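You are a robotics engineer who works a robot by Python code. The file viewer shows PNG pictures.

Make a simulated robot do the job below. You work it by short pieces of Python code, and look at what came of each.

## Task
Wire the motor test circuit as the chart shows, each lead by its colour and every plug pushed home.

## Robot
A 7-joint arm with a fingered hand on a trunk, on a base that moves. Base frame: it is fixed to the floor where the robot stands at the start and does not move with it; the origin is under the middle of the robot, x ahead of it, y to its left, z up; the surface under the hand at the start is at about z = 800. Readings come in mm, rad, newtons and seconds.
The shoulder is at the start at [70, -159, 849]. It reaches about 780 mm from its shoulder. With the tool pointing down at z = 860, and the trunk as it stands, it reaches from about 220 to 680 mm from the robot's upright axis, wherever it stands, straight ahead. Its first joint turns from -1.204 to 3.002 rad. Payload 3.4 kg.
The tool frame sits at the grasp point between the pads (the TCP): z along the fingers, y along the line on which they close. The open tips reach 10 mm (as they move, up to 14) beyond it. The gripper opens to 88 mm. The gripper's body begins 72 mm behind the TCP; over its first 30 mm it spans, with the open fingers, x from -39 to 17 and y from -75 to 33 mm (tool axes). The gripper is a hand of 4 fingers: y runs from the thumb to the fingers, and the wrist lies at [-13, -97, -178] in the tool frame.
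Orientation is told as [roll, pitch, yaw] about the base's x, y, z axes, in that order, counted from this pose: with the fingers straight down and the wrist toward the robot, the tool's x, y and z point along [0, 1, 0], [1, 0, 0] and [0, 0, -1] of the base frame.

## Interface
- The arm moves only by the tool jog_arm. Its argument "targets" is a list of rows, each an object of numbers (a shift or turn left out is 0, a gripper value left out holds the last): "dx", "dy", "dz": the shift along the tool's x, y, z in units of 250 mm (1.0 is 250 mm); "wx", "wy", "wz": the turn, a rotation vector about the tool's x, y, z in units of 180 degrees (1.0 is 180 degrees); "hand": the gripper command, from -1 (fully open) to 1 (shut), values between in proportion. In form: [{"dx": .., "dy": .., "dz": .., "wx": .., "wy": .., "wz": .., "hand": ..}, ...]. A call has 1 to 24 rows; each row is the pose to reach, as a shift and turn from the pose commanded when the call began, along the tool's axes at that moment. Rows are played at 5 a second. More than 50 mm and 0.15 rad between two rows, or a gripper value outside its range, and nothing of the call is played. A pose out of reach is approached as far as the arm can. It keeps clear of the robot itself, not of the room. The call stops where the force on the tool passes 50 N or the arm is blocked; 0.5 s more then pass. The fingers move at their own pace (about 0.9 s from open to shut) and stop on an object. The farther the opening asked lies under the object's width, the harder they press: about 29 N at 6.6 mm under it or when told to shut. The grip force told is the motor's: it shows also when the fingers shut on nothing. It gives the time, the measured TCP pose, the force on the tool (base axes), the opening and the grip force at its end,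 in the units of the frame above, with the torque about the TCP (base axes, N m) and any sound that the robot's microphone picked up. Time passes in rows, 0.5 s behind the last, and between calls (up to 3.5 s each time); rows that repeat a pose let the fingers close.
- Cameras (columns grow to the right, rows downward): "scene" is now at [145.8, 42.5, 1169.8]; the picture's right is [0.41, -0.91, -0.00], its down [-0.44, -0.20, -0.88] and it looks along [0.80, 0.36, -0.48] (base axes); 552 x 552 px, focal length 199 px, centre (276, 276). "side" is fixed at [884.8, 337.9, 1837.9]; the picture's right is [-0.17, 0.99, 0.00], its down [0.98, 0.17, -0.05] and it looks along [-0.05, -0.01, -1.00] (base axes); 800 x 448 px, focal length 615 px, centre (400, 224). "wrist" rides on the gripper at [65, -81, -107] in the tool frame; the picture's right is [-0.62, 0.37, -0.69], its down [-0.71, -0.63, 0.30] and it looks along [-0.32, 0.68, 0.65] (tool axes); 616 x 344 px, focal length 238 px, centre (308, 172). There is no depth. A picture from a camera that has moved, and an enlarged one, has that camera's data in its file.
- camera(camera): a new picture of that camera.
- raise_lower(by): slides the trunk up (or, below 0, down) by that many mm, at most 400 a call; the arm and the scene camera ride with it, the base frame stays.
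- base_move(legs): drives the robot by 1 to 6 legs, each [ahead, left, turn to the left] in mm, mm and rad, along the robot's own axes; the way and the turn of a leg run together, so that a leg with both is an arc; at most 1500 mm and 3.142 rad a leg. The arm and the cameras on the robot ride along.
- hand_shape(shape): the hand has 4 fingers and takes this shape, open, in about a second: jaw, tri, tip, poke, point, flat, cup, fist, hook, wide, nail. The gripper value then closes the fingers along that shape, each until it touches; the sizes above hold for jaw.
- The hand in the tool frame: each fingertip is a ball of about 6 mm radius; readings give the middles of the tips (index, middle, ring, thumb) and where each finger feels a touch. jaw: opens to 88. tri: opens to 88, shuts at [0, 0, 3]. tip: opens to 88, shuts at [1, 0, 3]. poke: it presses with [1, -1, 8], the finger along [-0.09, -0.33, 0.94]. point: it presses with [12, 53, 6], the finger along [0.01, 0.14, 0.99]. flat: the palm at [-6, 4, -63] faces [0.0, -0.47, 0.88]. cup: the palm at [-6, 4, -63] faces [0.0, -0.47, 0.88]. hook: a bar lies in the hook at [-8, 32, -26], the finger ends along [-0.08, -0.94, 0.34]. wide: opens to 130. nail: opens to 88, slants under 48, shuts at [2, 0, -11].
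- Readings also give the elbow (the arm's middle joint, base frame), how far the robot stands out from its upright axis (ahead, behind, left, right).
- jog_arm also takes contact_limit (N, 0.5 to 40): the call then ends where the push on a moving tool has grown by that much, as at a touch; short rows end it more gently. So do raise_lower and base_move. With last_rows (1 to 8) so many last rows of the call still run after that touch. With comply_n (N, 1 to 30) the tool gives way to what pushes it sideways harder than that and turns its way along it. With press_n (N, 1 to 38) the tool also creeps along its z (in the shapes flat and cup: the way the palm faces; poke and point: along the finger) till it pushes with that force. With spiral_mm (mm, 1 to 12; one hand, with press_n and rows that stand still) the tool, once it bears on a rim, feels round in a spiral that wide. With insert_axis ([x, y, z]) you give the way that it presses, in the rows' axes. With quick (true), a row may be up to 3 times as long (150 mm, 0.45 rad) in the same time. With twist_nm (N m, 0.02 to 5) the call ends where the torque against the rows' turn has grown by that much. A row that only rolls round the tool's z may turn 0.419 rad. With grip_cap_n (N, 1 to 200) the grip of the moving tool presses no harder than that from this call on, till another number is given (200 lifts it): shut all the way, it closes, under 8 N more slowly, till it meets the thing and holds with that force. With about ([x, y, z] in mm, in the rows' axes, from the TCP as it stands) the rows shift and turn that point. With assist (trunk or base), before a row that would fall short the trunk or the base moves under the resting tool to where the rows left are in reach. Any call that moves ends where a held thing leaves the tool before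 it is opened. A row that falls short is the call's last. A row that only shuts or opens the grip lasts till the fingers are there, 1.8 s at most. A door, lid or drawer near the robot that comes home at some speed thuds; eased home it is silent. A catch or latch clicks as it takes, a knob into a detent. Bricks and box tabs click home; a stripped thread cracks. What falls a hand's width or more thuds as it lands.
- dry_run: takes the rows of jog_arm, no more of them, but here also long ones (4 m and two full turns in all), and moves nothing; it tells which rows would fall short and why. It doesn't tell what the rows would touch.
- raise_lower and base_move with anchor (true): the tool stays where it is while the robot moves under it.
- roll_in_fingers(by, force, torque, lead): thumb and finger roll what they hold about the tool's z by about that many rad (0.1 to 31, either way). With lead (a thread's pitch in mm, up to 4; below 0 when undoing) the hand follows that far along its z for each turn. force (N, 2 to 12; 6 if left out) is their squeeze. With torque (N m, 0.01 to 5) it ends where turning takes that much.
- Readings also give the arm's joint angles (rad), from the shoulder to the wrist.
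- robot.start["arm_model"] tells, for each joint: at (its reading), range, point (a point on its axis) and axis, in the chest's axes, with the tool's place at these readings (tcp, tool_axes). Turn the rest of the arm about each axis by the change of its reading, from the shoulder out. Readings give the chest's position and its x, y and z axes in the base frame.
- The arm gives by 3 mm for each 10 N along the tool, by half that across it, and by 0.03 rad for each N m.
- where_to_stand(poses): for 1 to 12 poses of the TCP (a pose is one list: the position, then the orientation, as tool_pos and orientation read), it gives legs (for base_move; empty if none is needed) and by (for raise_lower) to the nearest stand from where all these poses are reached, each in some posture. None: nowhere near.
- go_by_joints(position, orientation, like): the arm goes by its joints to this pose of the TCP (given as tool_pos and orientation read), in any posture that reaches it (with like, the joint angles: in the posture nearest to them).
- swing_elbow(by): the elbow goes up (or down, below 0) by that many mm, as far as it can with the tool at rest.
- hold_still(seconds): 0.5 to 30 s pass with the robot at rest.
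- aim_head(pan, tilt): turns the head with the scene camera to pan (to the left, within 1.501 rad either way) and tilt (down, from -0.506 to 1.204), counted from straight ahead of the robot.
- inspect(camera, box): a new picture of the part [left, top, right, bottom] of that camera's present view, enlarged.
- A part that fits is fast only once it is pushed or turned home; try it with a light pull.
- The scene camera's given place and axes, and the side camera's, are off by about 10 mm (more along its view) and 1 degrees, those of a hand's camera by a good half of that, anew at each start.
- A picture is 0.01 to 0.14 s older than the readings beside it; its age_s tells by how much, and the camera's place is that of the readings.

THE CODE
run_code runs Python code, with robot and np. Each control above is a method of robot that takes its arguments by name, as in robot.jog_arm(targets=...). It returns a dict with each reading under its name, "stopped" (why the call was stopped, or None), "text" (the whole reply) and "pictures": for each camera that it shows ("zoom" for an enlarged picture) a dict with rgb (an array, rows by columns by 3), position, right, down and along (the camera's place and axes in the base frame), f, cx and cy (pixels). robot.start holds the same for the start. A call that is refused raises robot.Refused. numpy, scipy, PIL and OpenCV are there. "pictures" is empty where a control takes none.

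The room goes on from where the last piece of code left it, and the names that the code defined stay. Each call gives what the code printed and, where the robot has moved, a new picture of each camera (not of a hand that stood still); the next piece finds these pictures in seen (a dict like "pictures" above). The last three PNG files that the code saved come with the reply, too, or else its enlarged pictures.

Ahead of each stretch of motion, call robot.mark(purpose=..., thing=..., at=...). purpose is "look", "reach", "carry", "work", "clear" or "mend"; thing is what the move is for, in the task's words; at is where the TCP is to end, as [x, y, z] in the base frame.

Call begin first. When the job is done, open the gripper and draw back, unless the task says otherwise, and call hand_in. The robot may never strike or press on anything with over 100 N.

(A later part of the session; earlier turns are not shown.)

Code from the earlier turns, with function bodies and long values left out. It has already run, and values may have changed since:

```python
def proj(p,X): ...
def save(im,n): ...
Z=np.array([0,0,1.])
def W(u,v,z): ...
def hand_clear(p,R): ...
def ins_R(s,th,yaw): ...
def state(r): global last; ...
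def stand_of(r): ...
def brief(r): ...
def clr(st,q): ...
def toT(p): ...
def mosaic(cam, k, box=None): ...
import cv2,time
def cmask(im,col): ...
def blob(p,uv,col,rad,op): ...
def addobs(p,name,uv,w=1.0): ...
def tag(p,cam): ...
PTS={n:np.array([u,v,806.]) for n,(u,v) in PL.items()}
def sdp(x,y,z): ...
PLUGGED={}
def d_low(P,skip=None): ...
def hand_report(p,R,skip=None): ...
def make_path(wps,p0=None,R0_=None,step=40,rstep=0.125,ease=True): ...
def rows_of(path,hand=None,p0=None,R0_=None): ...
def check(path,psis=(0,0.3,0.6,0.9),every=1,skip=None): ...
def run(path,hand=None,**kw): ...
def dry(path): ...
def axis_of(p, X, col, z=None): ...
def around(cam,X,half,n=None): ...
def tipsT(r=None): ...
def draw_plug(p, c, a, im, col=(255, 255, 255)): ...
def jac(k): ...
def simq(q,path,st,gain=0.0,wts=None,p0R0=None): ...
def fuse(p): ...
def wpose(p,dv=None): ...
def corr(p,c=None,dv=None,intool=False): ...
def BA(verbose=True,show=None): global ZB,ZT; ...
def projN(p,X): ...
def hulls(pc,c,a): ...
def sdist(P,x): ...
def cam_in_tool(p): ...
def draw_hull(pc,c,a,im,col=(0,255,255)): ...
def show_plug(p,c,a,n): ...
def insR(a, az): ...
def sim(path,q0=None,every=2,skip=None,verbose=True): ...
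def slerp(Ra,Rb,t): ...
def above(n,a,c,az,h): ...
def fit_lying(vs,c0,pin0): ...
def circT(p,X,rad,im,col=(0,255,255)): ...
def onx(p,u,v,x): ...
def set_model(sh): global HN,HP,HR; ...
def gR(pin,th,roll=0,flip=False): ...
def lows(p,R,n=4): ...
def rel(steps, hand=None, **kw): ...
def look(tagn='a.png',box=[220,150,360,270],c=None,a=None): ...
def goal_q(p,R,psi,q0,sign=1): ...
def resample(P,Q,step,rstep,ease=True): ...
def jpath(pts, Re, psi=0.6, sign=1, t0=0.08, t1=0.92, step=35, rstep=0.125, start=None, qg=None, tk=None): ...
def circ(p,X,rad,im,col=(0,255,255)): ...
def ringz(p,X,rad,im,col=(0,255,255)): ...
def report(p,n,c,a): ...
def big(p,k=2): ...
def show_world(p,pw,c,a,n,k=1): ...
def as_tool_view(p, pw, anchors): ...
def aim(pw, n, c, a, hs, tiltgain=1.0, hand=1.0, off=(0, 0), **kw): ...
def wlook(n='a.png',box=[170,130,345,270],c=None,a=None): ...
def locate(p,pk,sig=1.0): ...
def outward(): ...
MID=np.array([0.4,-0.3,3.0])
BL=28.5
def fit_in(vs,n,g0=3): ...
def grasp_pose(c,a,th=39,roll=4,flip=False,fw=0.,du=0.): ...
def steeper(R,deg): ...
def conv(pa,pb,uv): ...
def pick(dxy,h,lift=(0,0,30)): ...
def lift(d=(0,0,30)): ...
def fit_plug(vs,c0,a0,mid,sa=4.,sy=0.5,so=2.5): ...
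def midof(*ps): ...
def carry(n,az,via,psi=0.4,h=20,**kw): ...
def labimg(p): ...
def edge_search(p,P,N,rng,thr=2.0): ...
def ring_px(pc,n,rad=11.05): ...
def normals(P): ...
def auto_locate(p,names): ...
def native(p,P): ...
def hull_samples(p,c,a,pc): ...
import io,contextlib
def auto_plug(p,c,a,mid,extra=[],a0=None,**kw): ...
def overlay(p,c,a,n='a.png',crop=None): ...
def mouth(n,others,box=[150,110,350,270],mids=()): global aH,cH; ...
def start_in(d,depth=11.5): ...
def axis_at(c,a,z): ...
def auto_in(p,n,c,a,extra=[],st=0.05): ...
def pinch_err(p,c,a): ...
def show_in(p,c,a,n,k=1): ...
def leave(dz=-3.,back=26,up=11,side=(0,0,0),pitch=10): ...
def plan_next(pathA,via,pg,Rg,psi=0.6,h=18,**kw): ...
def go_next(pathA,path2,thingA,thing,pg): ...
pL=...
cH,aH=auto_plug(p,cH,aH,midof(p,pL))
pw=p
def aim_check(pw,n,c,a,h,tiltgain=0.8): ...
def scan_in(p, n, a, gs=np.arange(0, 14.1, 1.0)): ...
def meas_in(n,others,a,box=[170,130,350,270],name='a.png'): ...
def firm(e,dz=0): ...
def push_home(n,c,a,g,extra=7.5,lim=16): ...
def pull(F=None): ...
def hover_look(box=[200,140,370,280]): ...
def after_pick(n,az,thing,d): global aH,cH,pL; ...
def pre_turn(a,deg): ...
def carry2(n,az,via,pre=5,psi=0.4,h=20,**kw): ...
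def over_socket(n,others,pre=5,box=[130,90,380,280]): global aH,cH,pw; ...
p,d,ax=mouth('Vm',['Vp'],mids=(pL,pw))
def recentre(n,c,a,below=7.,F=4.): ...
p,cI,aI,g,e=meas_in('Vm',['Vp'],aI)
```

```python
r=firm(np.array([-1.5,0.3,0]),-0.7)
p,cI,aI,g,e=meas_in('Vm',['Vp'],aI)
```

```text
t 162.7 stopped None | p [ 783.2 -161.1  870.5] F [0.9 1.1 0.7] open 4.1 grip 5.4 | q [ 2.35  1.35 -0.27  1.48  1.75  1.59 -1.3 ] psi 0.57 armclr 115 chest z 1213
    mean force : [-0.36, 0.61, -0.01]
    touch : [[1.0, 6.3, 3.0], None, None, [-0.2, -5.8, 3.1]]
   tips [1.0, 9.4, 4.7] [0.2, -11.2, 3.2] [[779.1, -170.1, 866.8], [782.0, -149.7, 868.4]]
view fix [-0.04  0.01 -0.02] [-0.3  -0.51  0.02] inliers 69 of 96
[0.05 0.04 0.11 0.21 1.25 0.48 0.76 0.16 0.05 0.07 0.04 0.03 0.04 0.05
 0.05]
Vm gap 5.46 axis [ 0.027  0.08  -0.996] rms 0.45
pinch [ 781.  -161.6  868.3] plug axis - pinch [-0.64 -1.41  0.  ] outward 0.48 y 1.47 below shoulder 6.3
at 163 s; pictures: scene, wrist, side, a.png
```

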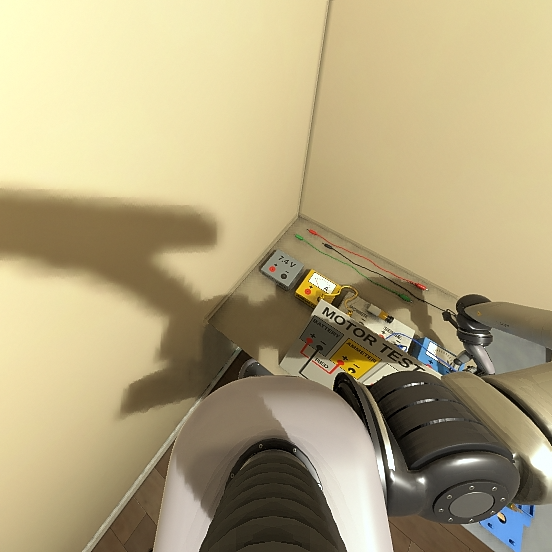

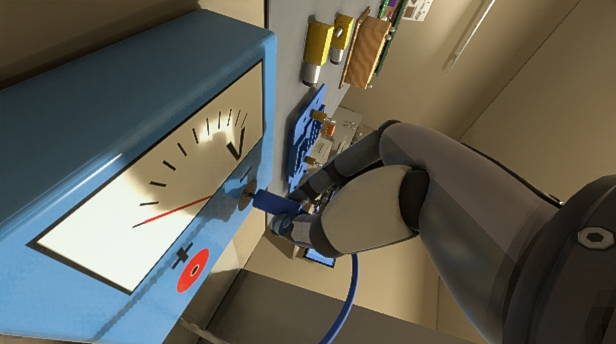

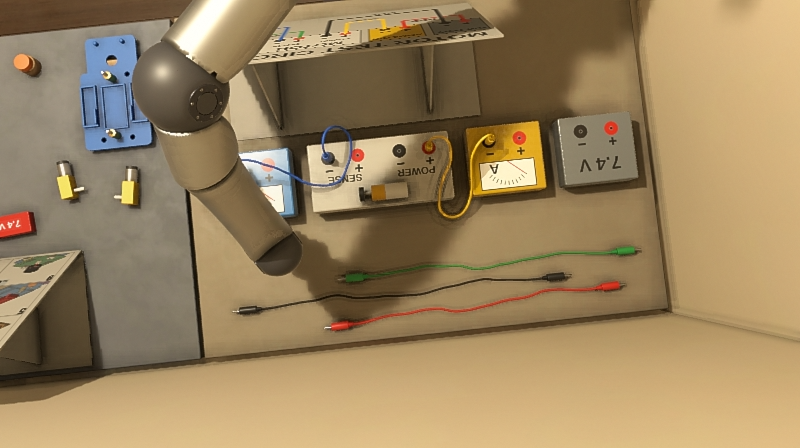

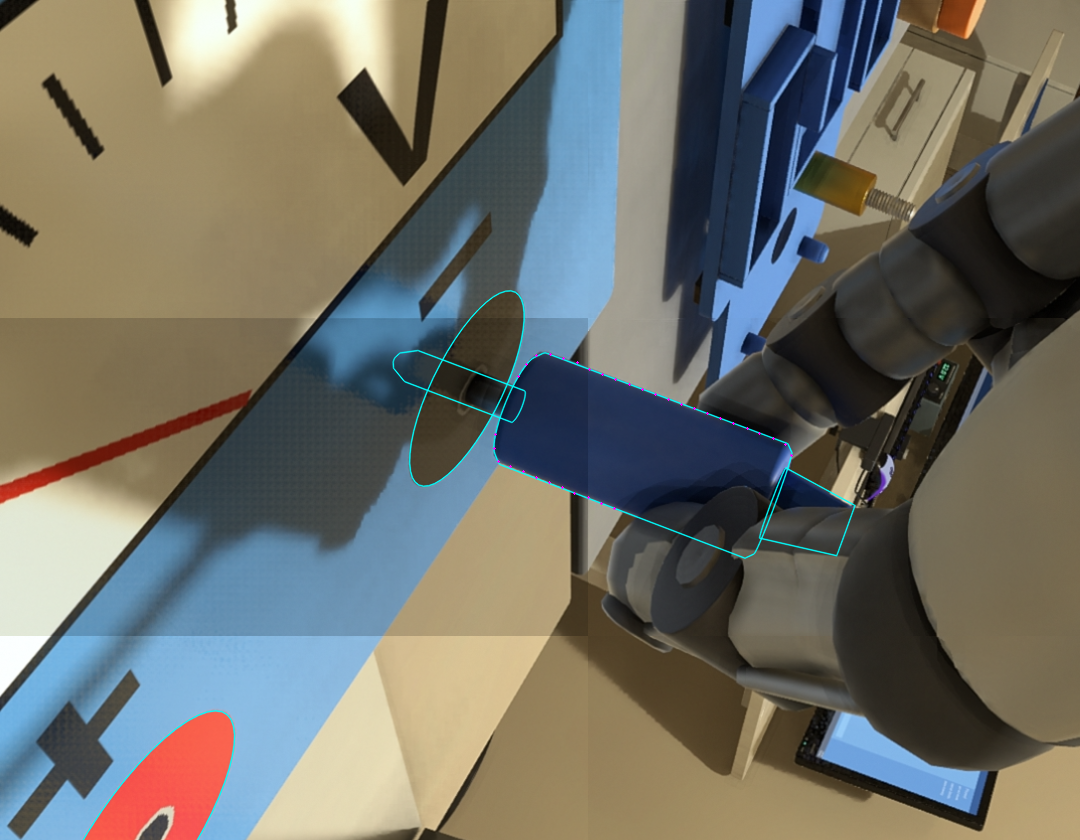

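```python
r=rel([(0,0.6,0),(0,1.0,0),(0,1.0,0)],hand=1,grip_cap_n=12)
```

```text
t 163.4 stopped None | p [ 782.6 -161.5  870.3] F [-0.2  0.1  0. ] open 4.4 grip 5.1 | q [ 2.35  1.35 -0.27  1.48  1.75  1.59 -1.3 ] psi 0.57 armclr 115 chest z 1213
    touch : [[0.7, 5.9, 3.4], None, None, [-0.4, -5.7, 3.3]]
   tips [1.0, 9.4, 4.7] [0.1, -10.0, 3.5] [[778.6, -170.6, 866.6], [781.0, -151.3, 868.1]]
at 163 s; pictures: scene, wrist, side
```

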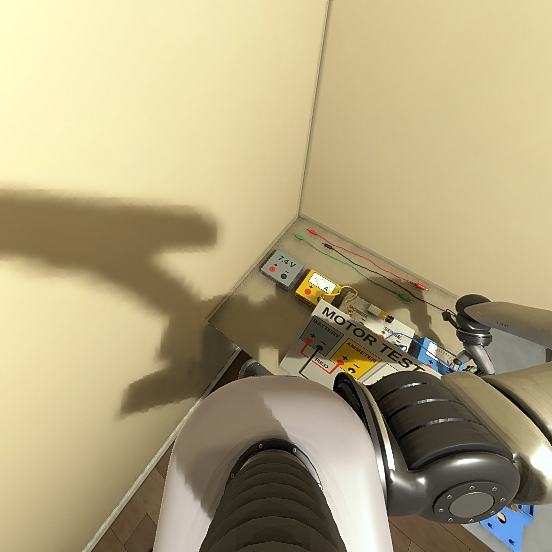

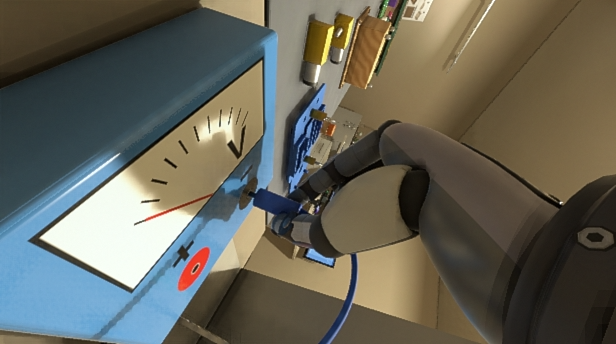

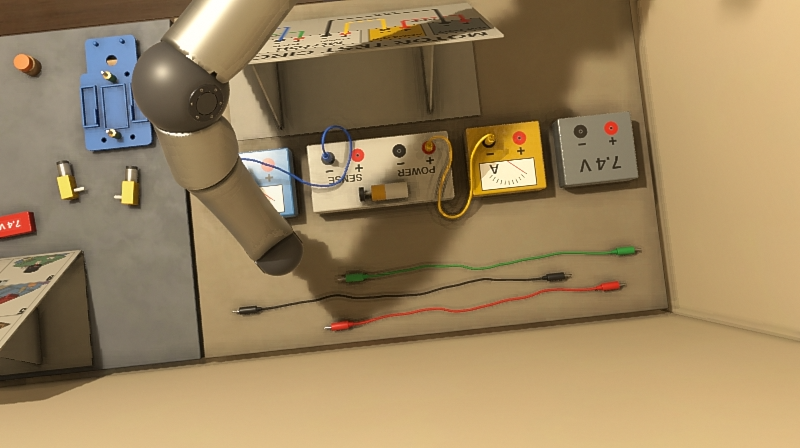

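```python
D=5.5+7;zs=np.r_[np.arange(1,D,1.6),D,D,D]
r=rel([(-0.3,0.3,-z) for z in zs],hand=1,contact_limit=16)
p,cI,aI,g,e=meas_in('Vm',['Vp'],aI)
```

```text
t 165.8 stopped None | p [ 782.8 -159.1  859. ] F [0.9 1.9 7.3] open 3.4 grip 11.8 | q [ 2.19  1.4  -0.08  1.44  1.71  1.61 -1.3 ] psi 0.62 armclr 105 chest z 1213
    mean force : [0.45, 0.83, 7.55]
    touch : [[0.0, 5.3, 4.6], None, None, [-0.7, -6.9, 3.0]]
   tips [1.0, 9.4, 4.7] [0.4, -9.0, 3.0] [[778.8, -168.1, 855.3], [781.6, -149.9, 856.8]]
view fix [-0.04  0.02 -0.01] [ 0.23 -0.49  0.55] inliers 45 of 96
[0.08 0.06 0.46 2.02 0.85 0.13 0.05 0.04 0.05 0.11 0.09 0.36 0.46 0.32
 0.11]
Vm gap 3.04 axis [ 0.014 -0.012 -1.   ] rms 0.36
pinch [ 781.6 -159.7  857.1] plug axis - pinch [-0.78 -0.91  0.  ] outward 0.68 y 0.98 below shoulder 15.2
at 166 s; pictures: scene, wrist, side, a.png
```

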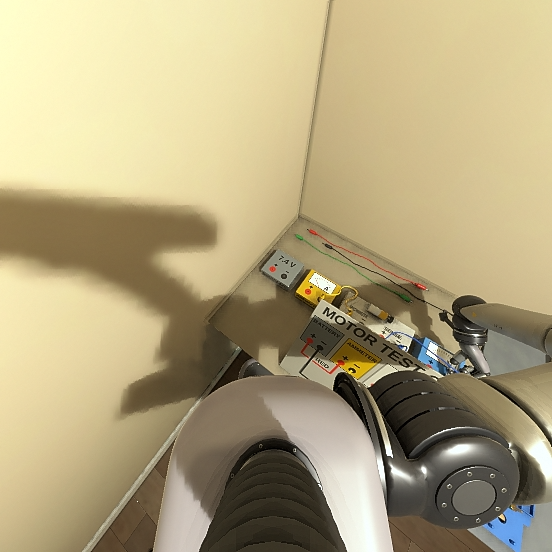

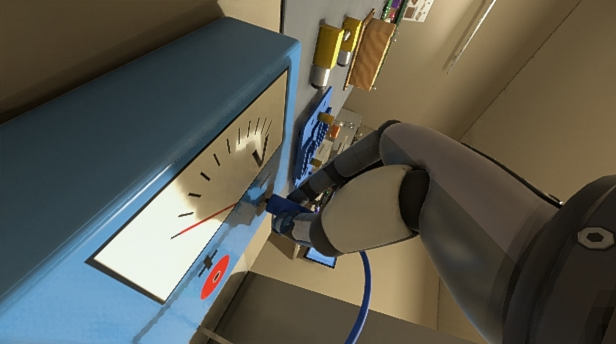

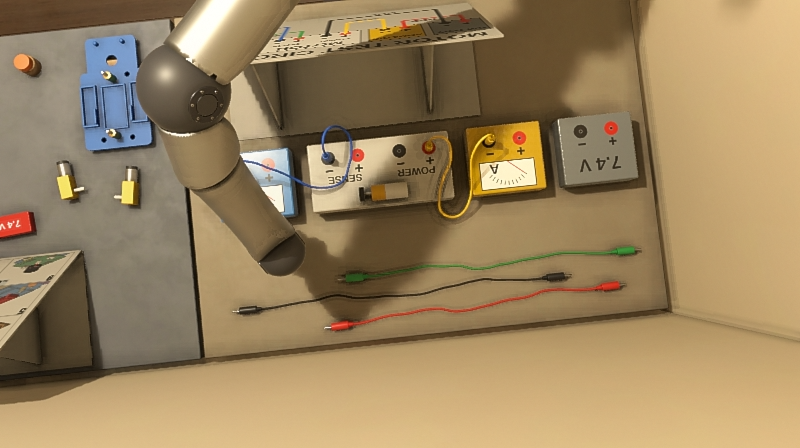

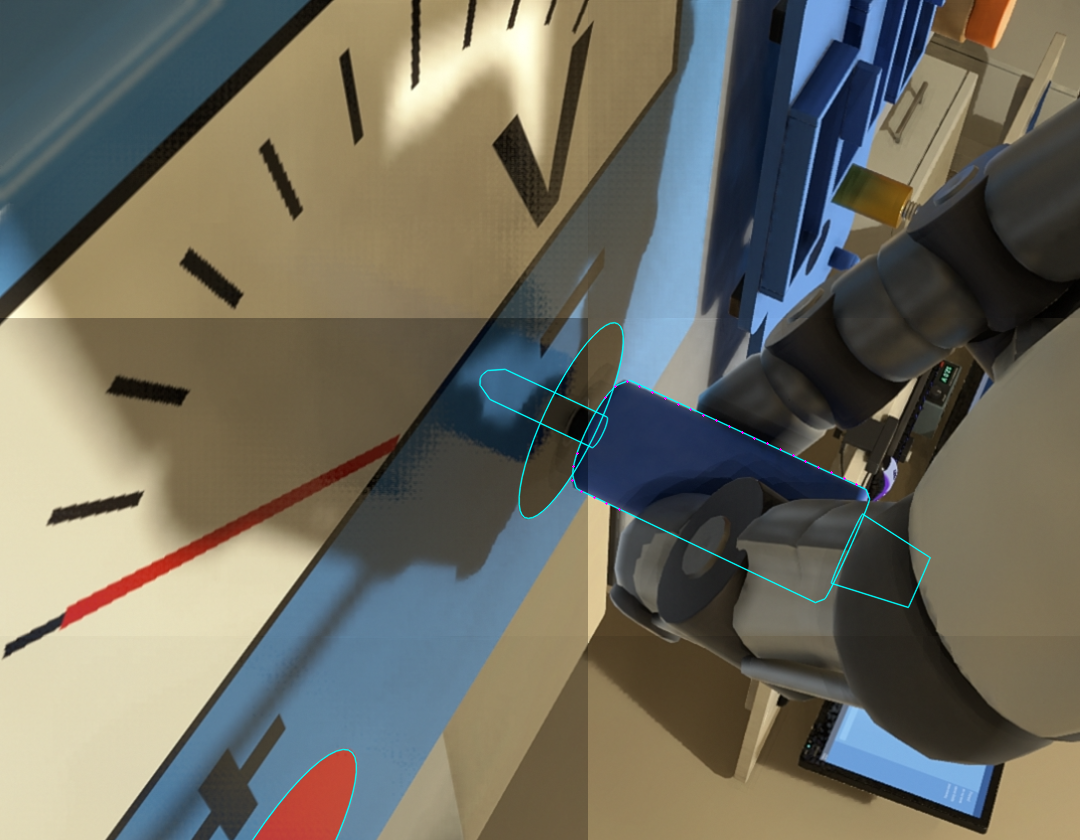

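```python
zs=[1.2,2.6,4,5.2,6,6,6]
r=rel([(-0.3,-0.3,-z) for z in zs],hand=1,contact_limit=9)
p,cI,aI,g,e=meas_in('Vm',['Vp'],aI)
```

```text
t 167.4 stopped None | p [ 782.8 -159.1  854.4] F [ 0.3  0.6 12.2] open 3.4 grip 11.8 | q [ 2.09  1.39 -0.    1.42  1.72  1.6  -1.3 ] psi 0.60 armclr 104 chest z 1214
    mean force : [0.2, 0.46, 11.8]
    touch : [[0.8, 5.8, 3.9], None, None, [-0.4, -5.7, 2.9]]
    heard : snap
   tips [1.0, 9.4, 4.7] [0.4, -9.0, 3.0] [[778.7, -168.1, 850.7], [781.6, -149.9, 852.2]]
view fix [-0.01  0.   -0.  ] [ 0.14 -0.36 -0.26] inliers 35 of 96
[0.58 0.4  0.05 0.05 0.08 0.09 0.19 0.48 0.24 0.14 0.12 0.07 0.12 0.11
 0.04]
Vm gap -0.00 axis [ 0.  0. -1.] rms 0.98
pinch [ 781.3 -159.8  852.2] plug axis - pinch [-0.16 -0.95  0.  ] outward 0.06 y 0.97 below shoulder 17.0
at 167 s; pictures: scene, wrist, side, a.png
```

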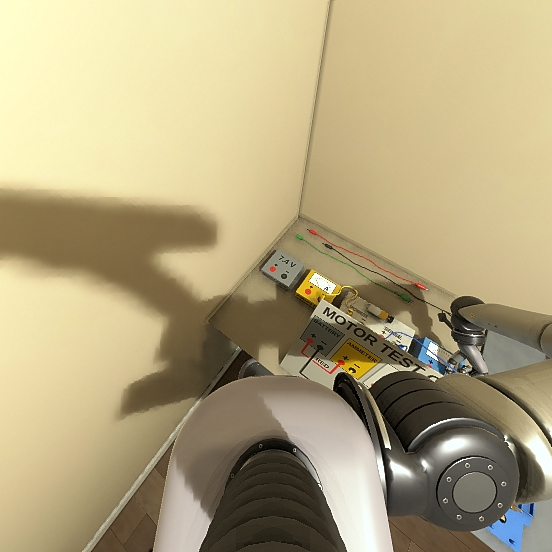

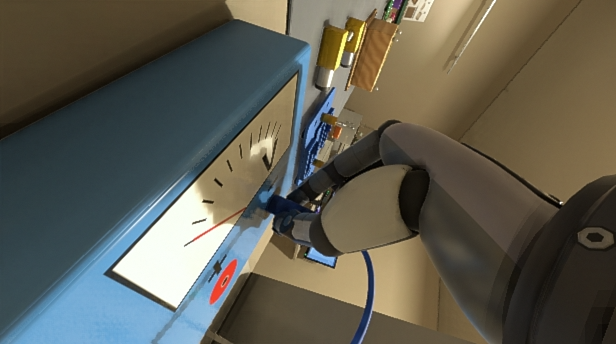

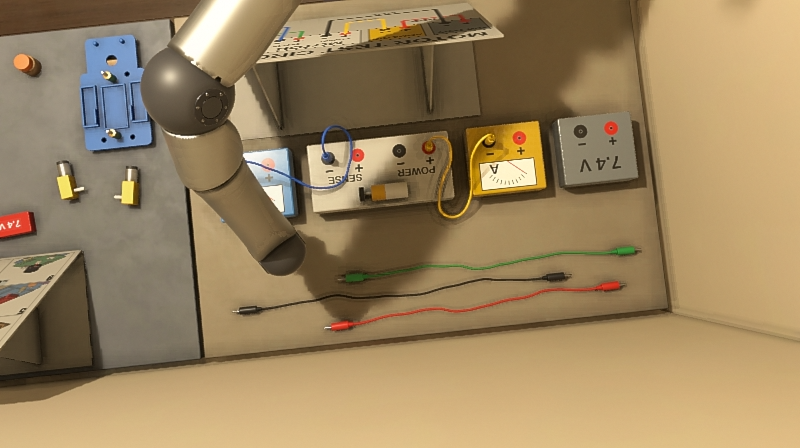

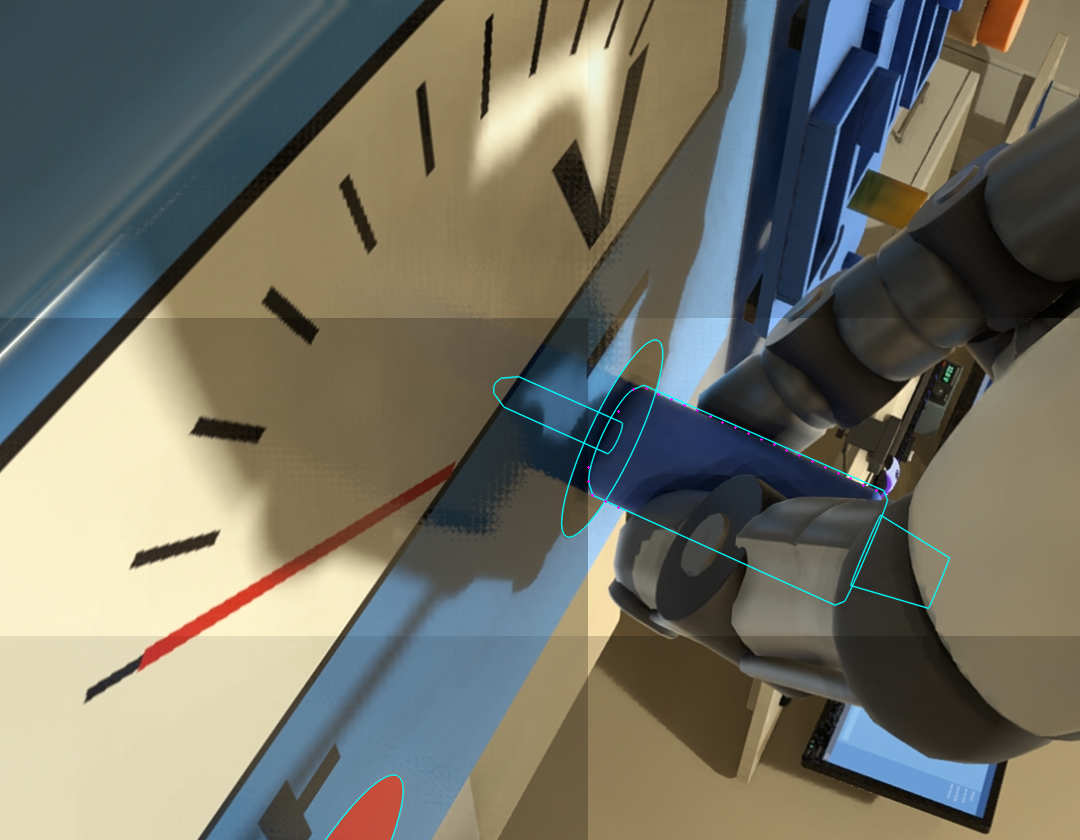

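```python
robot.mark(purpose='work',thing='light pull on the blue plug in voltmeter minus',at=list(W(*(state(last)[0]+Z*5))))
r=pull();PLUGGED['Vm']='b'
p,cI,aI,g,e=meas_in('Vm',['Vp'],aI)
im=p['rgb'].copy()
for th,fw in ((35,0),(35,6),(50,6)):
    a_=np.array([-np.cos(np.radians(th)),0,np.sin(np.radians(th))]);o_=np.array([np.sin(np.radians(th)),0,np.cos(np.radians(th))])
    draw_hull(cam_in_tool(p),MID+o_*3+a_*fw,a_,im)
save(im,'b.png')
```

```text
t 169.0 stopped None | p [ 781.2 -161.5  860.9] F [-1.5  1.9  1.1] open 2.9 grip 12.0 | q [ 2.25  1.37 -0.16  1.45  1.73  1.59 -1.3 ] psi 0.59 armclr 110 chest z 1214
    mean force : [-1.99, 1.41, 0.03]
    touch : [[2.8, 5.8, 4.7], None, None, [4.8, -6.0, 3.0]]
   tips [2.0, 8.5, 4.2] [6.1, -10.6, 3.0] [[778.2, -169.7, 856.7], [783.7, -151.0, 854.3]]
view fix [-0.03  0.01 -0.01] [0.33 0.29 0.05] inliers 47 of 96
[0.29 0.63 0.27 0.06 0.05 0.04 0.15 0.26 0.57 0.24 0.07 0.09 0.04 0.08
 0.06]
Vm gap 0.88 axis [-0.04   0.002 -0.999] rms 0.76
pinch [ 780.2 -160.6  858.1] plug axis - pinch [ 1.63 -0.25  0.  ] outward -1.64 y 0.07 below shoulder 12.0
at 169 s; pictures: scene, wrist, side, a.png, b.png
```

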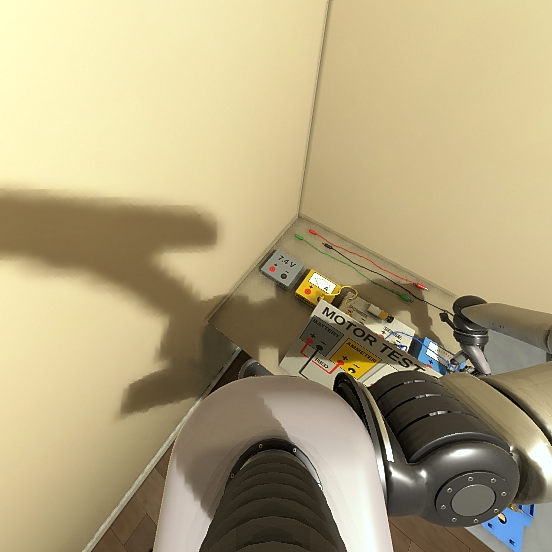

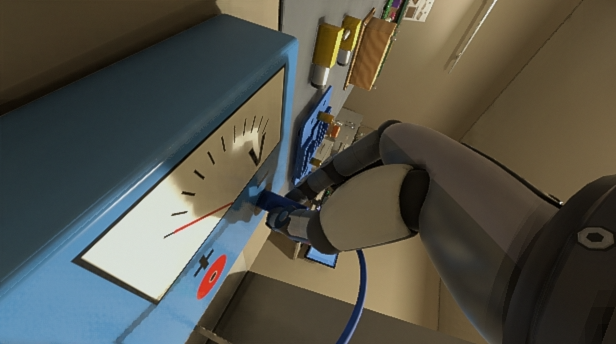

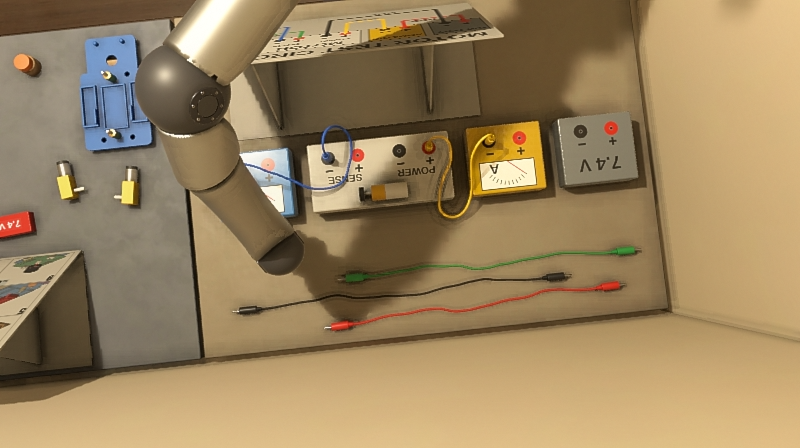

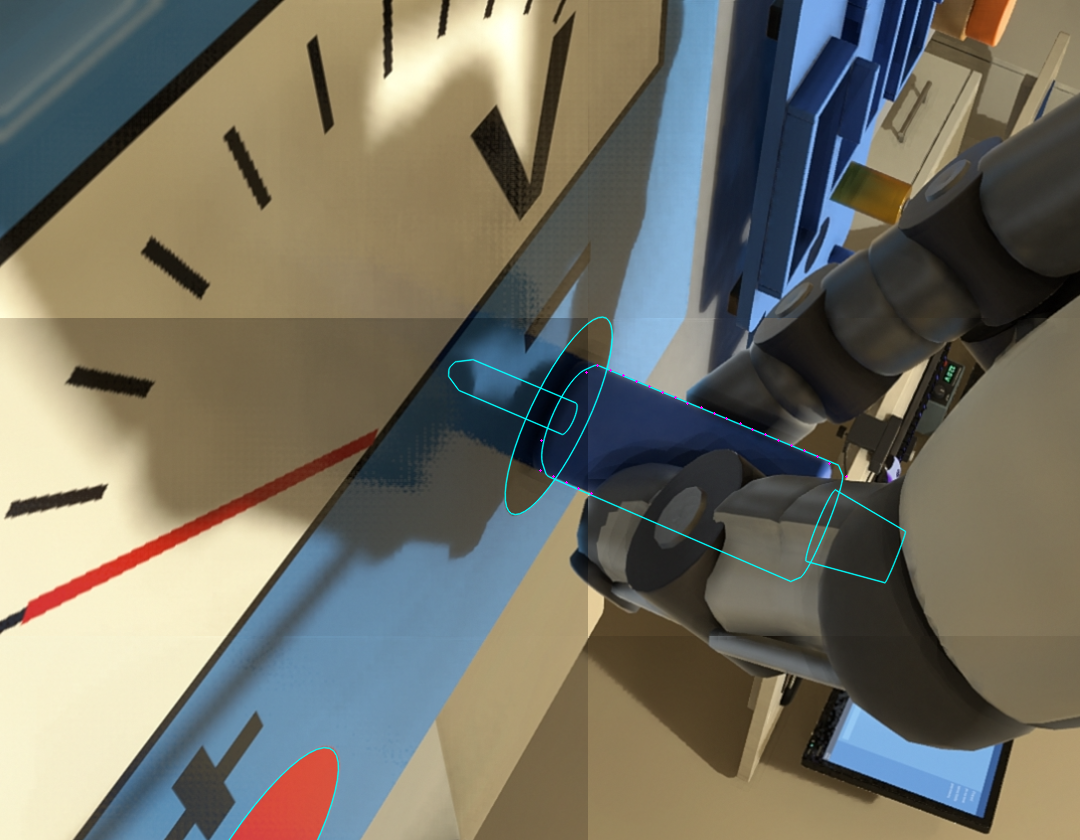

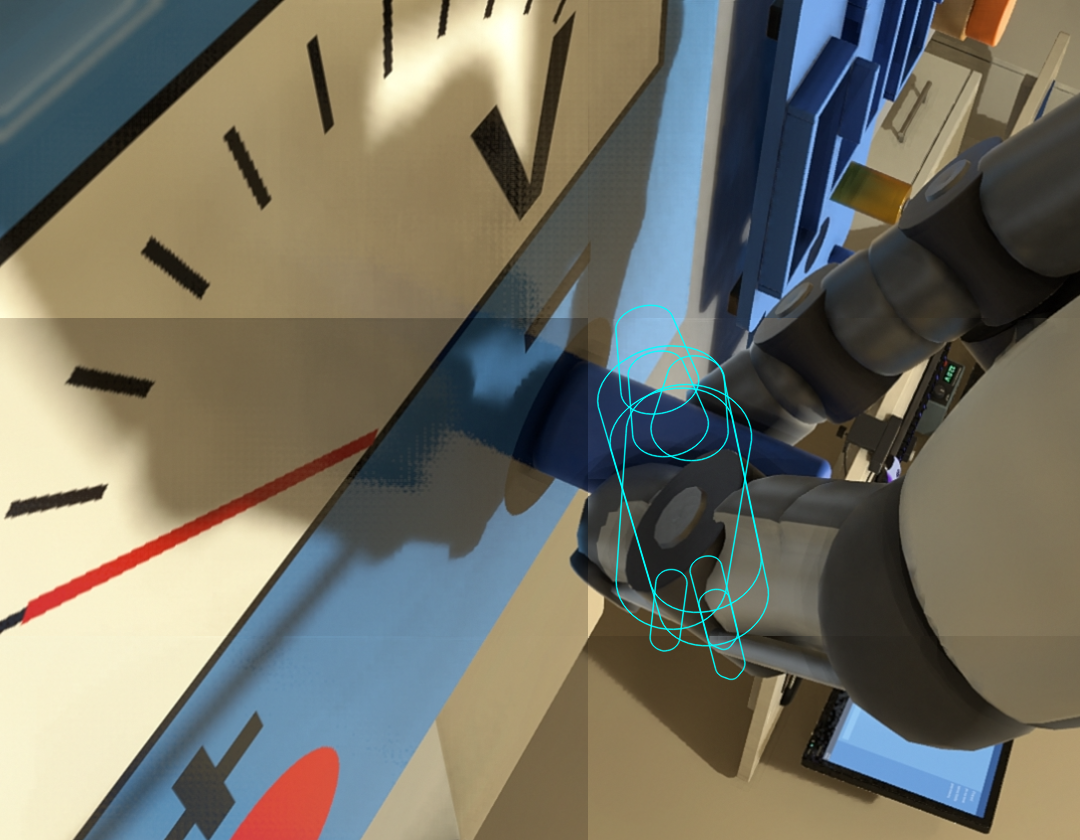

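```python
def auto_lying(c0,a0,name='b.png',half=60):
    z=around('side',c0,half);pc=corr(z);c,a=np.array(c0,float),np.array(a0,float)
    for it,rng in enumerate((12,6,3)):
        pk={}
        for k,X,N in hull_samples(z,c,a,pc):
            E=[e for e in edge_search(z,X,N,rng,1.2) if e is not None];pk[k]=E[::2]
        with contextlib.redirect_stdout(io.StringIO()) if it<2 else contextlib.nullcontext(): c,a=fit_lying([(z,pk)],c,a)
    im=z['rgb'].copy();draw_hull(pc,c,a,im);save(im,name);return c,a
cB,aB=auto_lying(PTS['g2'],[0,1,0])
pg,Rg=grasp_pose(cB,aB,39,4,False);print(pg,hand_report(pg,Rg))
pathA,p1,R1=leave(dz=-4,side=(0,0,0))
for psi in(0.4,0.7):
    path2=plan_next(pathA,[np.array([862,-150,905.]),np.array([925,20,945.]),np.array([960,250,940.]),np.array([980,425,885.])],pg,Rg,psi=psi,t0=0.06,t1=0.88,step=46)
    sim(pathA+path2,every=3,verbose=psi==0.4)
```

```text
lying [984.4 459.7 806.4] [0.011 1.    0.   ] rms 0.27 [-0.   0.  -0.1]
[984.84347767 457.45604517 808.4669003 ] (np.float64(64.50367248686598), 'PIP', np.float64(5.349019232199453), 'DIP')
0 [ 781. -161.  857.] [ 2.17  1.39 -0.09  1.44  1.72  1.59 -1.3 ] psi 0.59 arm 106 env 90 thIP low 5 mid2 lim 0.42 err 0.0 dq 0.00
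3 [ 795. -163.  865.] [ 2.4   1.33 -0.32  1.49  1.75  1.51 -1.25] psi 0.55 arm 119 env 105 thIP low 19 DIP lim 0.50 err 0.1 dq 0.16
6 [ 859. -152.  903.] [ 2.4   1.24 -0.23  1.41  1.77  1.56 -1.26] psi 0.60 arm 78 env 81 camcable low 59 DIP lim 0.45 err 0.1 dq 0.14
9 [898. -87. 931.] [ 2.42  1.03 -0.17  1.71  1.62  1.5  -0.82] psi 0.59 arm 102 env 73 cam low 96 thIP lim 0.51 err 0.1 dq 0.16
12 [919.  -7. 944.] [ 2.31  0.82  0.01  1.93  1.45  1.49 -0.38] psi 0.56 arm 138 env 99 cam low 89 thIP lim 0.51 err 0.1 dq 0.14
15 [933.  62. 945.] [ 2.19  0.64  0.11  2.08  1.21  1.51 -0.04] psi 0.51 arm 103 env 107 wrist low 90 thIP lim 0.43 err 0.1 dq 0.10
18 [945. 132. 944.] [2.13 0.53 0.15 2.18 0.89 1.51 0.17] psi 0.48 arm 61 env 65 wrist low 99 thIP lim 0.33 err 0.1 dq 0.11
21 [955. 207. 942.] [2.13 0.5  0.14 2.2  0.53 1.38 0.24] psi 0.45 arm 54 env 58 wrist low 112 thIP lim 0.31 err 0.1 dq 0.12
24 [965. 293. 935.] [2.14 0.53 0.17 2.08 0.24 1.01 0.23] psi 0.48 arm 89 env 93 wrist low 116 thIP lim 0.43 err 0.1 dq 0.15
27 [978. 409. 896.] [1.91 0.46 0.37 1.63 0.1  0.48 0.26] psi 0.55 arm 132 env 71 PIP low 92 DIP lim 0.86 err 0.2 dq 0.19
30 [985. 457. 826.] [1.61 0.3  0.45 1.26 0.11 0.42 0.3 ] psi 0.54 arm 105 env 64 PIP low 23 DIP lim 0.70 err 0.0 dq 0.06
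n 31 min arm 52 env 56 low 5 lim 0.31 | max err 0.2 dq 0.19 end [1.61 0.3  0.45 1.26 0.11 0.42 0.3 ] psi 0.54 arm 105 env 64 PIP low 23 DIP
n 30 min arm 67 env 64 low 5 lim 0.32 | max err 0.2 dq 0.18 end [1.57 0.37 0.57 1.26 0.17 0.43 0.11] psi 0.68 arm 99 env 64 PIP low 23 DIP
at 169 s; pictures: b.png
```

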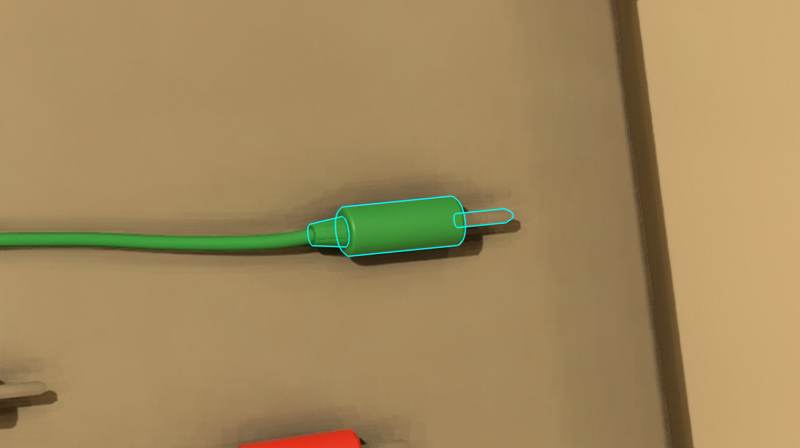

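```python
r=go_next(pathA,path2,'blue plug in voltmeter minus','green lead, left plug',pg)
p=hover_look()
z=around('side',np.array([800,-40,840.]),130,'b.png')
```

```text
t 170.6 stopped None | p [ 808.7 -162.9  873.1] F [-0.6  0.5  0.7] open 19.8 grip 0.1 | q [ 2.5   1.27 -0.44  1.53  1.77  1.44 -1.21] psi 0.51 armclr 121 chest z 1214
every row is in reach
fingertips at the last pose, as now bent (base frame): [[841.0, 705.0, 834.0], [833.0, 669.0, 864.0], [833.0, 654.0, 860.0], [809.0, 697.0, 837.0]]
t 173.7 stopped None | p [945.1 127.4 944.1] F [ 1.3 -0.3  0.8] open 19.5 grip 0.1 | q [ 2.22  0.67  0.17  2.18  0.94  1.43 -0.08] psi 0.60 armclr 79 chest z 1215
t 176.5 stopped None | p [984.1 457.6 823. ] F [ 0.8 -0.   0.3] open 19.5 grip 0.0 | q [1.57 0.37 0.57 1.26 0.18 0.43 0.1 ] psi 0.68 armclr 100 chest z 1214
pinch - plug [-0.6 -0.4 14.4] tips [-0.6  0.3 14.8]
at 176 s; pictures: scene, wrist, side, a.png, b.png
```

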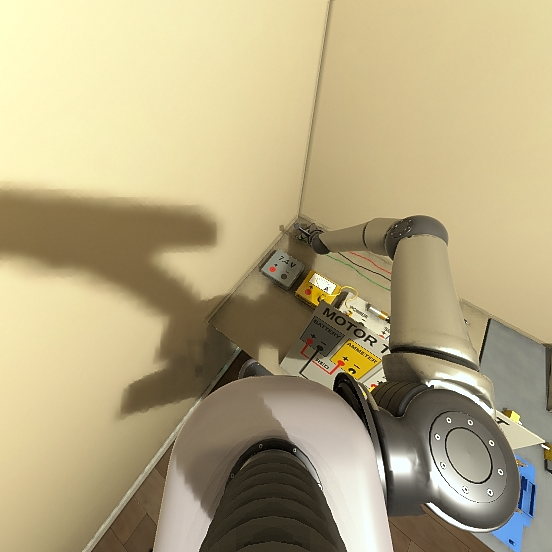

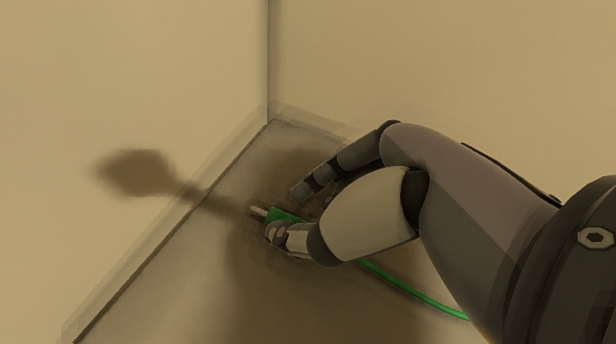

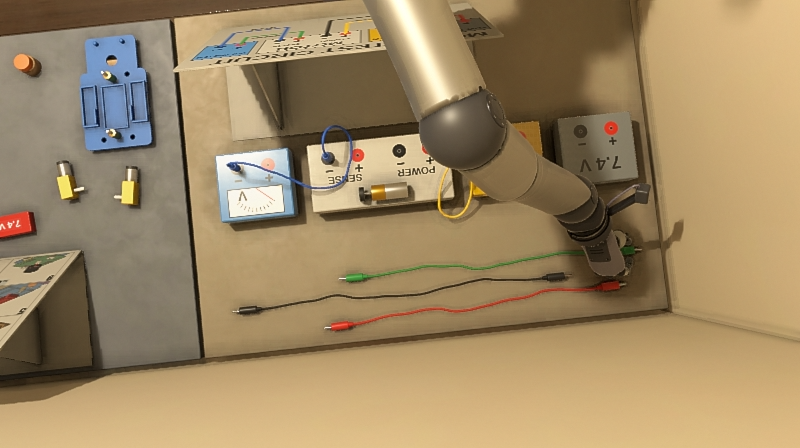

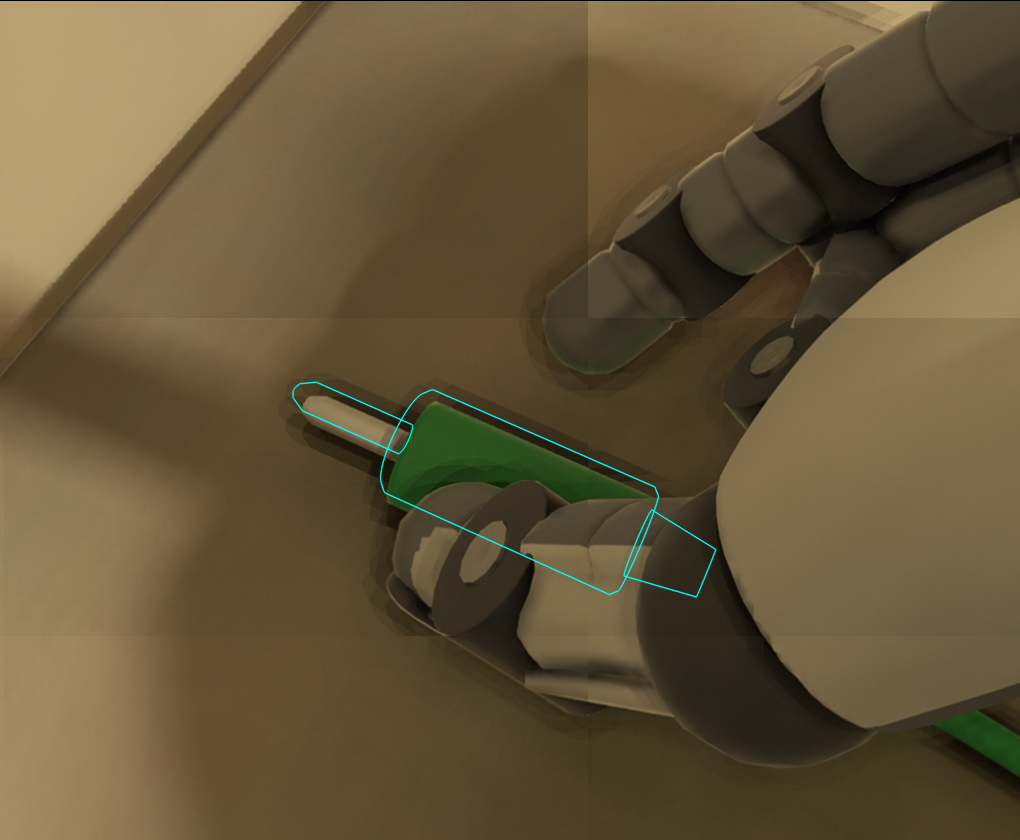

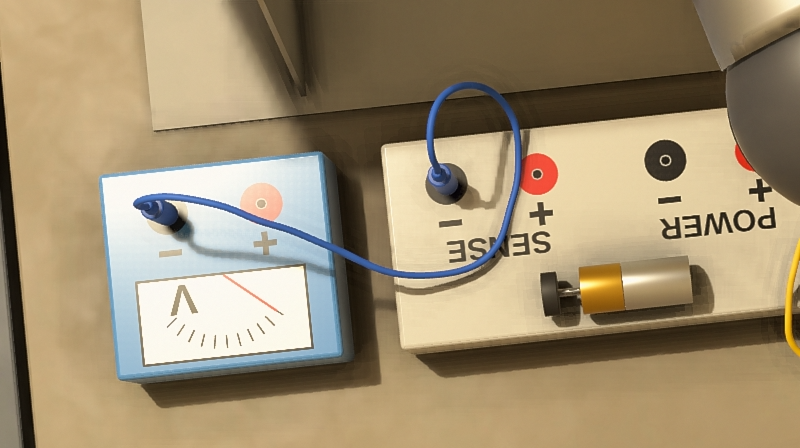

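```python
pk=dict(b=[(434,402),(411,432),(396,462),(387,495),(520,440),(620,484)],p=[(302,408),(318,395),(370,417),(360,443)])
c_,a_=fit_lying([(p,pk)],cB,aB);pt,Rt=wpose(p);m=pt+Rt@MID;dd=c_-m;print(dd)
zs=around('side',cB,40,'b.png');im=zs['rgb'].copy();draw_hull(corr(zs),cB,aB,im)
for t_ in tipsT()[[0,3]]: circ_=proj(corr(zs),t_);cv2.circle(im,(int(circ_[0]),int(circ_[1])),int(6*zs['f']/1015),(255,0,255),1)
save(im,'b.png')
```

```text
lying [983.2 458.1 806.4] [0.026 1.    0.   ] rms 0.93 [ 0.   0.  -0.2]
[ -0.62214035  -1.08330139 -14.41138888]
at 176 s; pictures: b.png
```

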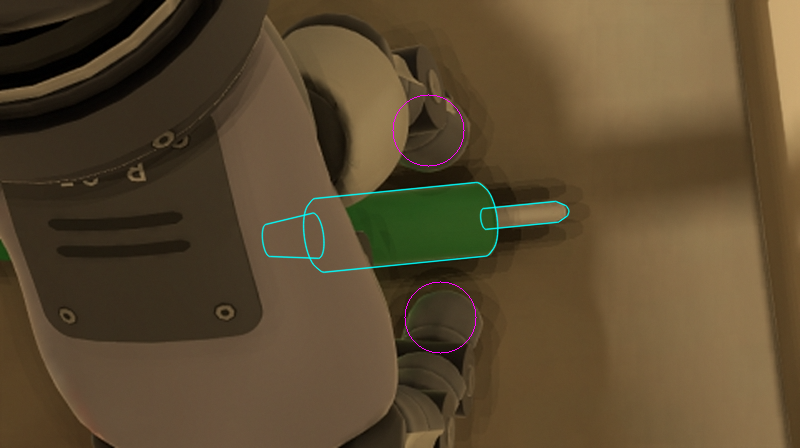

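```python
robot.mark(purpose='reach',thing='green lead, left plug',at=list(W(*pg)))
ok=pick((-0.5,-1.0),14.4);print(ok)
if ok: after_pick('Vp',30,'green lead, left plug to voltmeter plus',(-8,-2,30))
```

```text
t 179.1 stopped stopped in row 11: the force on the tool changed by as much as was asked; the commanded pose now lies on the row's line, as far along as the tool got | p [984.3 458.4 811.2] F [ 0.4 -0.6  1.3] open 18.4 grip 0.0 | q [1.52 0.36 0.59 1.22 0.15 0.43 0.12] psi 0.69 armclr 94 chest z 1214
    touch : [[-5.2, 14.9, 9.4], None, None, None]
    stopped in row 11 : the force on the tool changed by as much as was asked; the commanded pose now lies on the row's line, as far along as the tool got
   tips [-0.3, 14.8, 3.1] [0.9, -15.7, 3.3] [[998.9, 459.9, 807.5], [968.6, 461.3, 810.3]]
t 181.2 stopped None | p [984.3 456.7 811.4] F [ 1.  -0.1  4.5] open 8.8 grip 4.9 | q [1.52 0.36 0.59 1.22 0.14 0.43 0.12] psi 0.69 armclr 92 chest z 1214
    mean force : [1.24, 0.18, 3.74]
    touch : [[-0.9, 7.4, 6.6], None, None, [-0.6, -6.2, 3.3]]
   tips [1.5, 9.8, 3.1] [-0.2, -10.0, 2.5] [[994.0, 459.7, 809.2], [974.2, 458.3, 810.0]]
True
t 182.8 stopped None | p [975.7 455.2 839.4] F [-1.2 -0.1  0.9] open 7.8 grip 2.9 | q [1.63 0.39 0.56 1.37 0.2  0.48 0.1 ] psi 0.68 armclr 107 chest z 1214
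    touch : [[-0.4, 5.6, 3.7], None, None, [-1.4, -5.9, 3.6]]
   tips [0.7, 10.0, 3.6] [-0.2, -10.0, 2.5] [[985.5, 457.9, 836.3], [965.6, 456.7, 838.1]]
c [-1.49  0.34  4.99] a [ 0.782 -0.029  0.623] tip [20.6  -0.49 22.58] sd [0.26 0.45 0.65] [0.9 0.7] rms 0.29 change 1.7 deg out,y,along [ 2.6  0.3 -0.2]
at 183 s; pictures: scene, wrist, side, a.png
```

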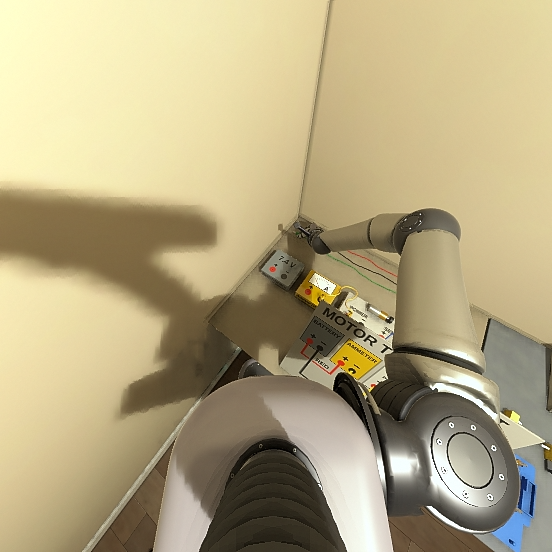

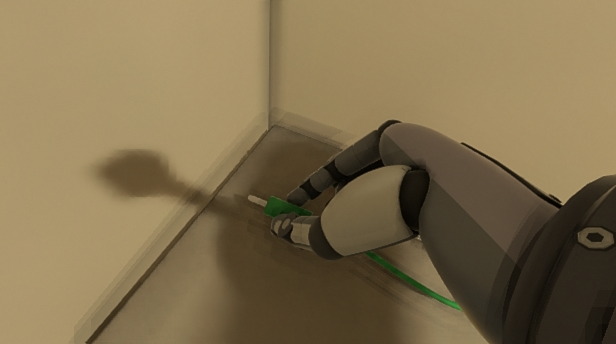

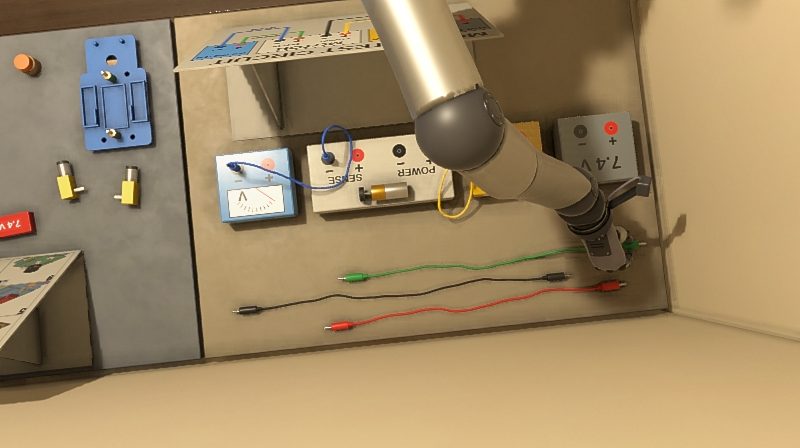

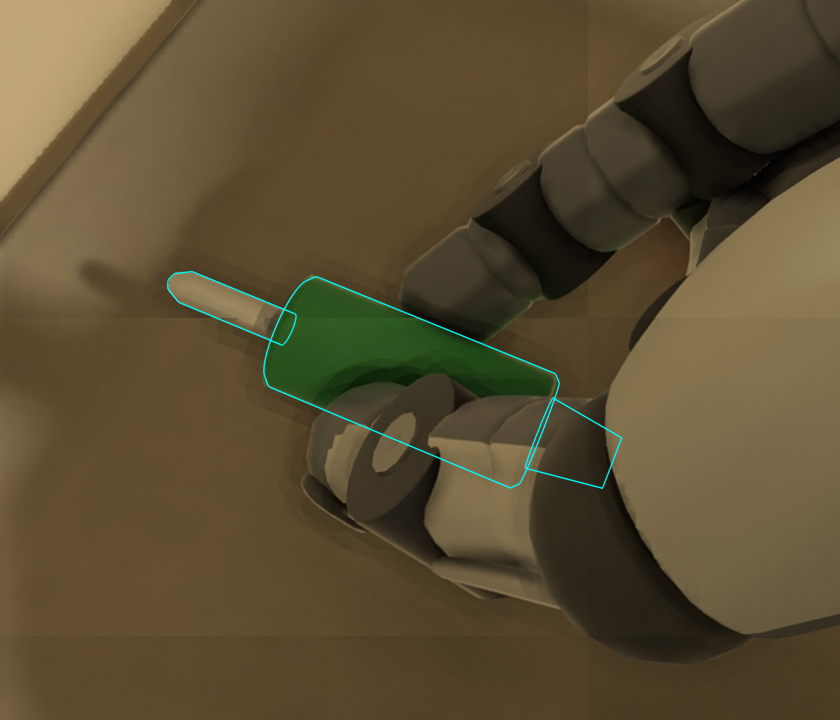

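```python
aP=pre_turn(aH,6)
for az in (10,20,30,40,50,60,70):
    for aa in (pre_turn(aH,3),pre_turn(aH,9)):
        pe,Re=above('Sp',aa,cH,az,-17);print(az,[(n,float(v)) for n,v in lows(pe,Re,3)],end=' | ')
    print()
```

```text
10 [('thMCP', -2.2), ('PIP', -0.5), ('thpp', 6.5)] | 10 [('thMCP', -6.7), ('thenar', 0.5), ('PIP', 1.6)] | 
20 [('thMCP', -1.4), ('PIP', 6.2), ('thenar', 6.8)] | 20 [('thMCP', -6.0), ('thenar', 0.5), ('palm2', 5.5)] | 
30 [('thMCP', 0.9), ('thenar', 6.8), ('DIP', 8.9)] | 30 [('thMCP', -3.1), ('thenar', 0.5), ('palm4', 4.5)] | 
40 [('thMCP', 5.0), ('thenar', 6.8), ('palm4', 7.7)] | 40 [('thenar', 0.5), ('palm4', 1.1), ('thMCP', 2.0)] | 
50 [('iMCP', 6.8), ('thenar', 7.1), ('palm4', 7.6)] | 50 [('thenar', 0.5), ('iMCP', 1.0), ('palm4', 1.1)] | 
60 [('cam', 2.3), ('iMCP', 4.1), ('palm4', 7.6)] | 60 [('cam', -12.6), ('iMCP', -1.2), ('palm4', 1.1)] | 
70 [('cam', 1.9), ('iMCP', 4.1), ('PIP', 6.7)] | 70 [('cam', -11.1), ('iMCP', -1.2), ('palm4', 1.1)] | 
at 183 s; pictures: none, as the robot has not moved
```

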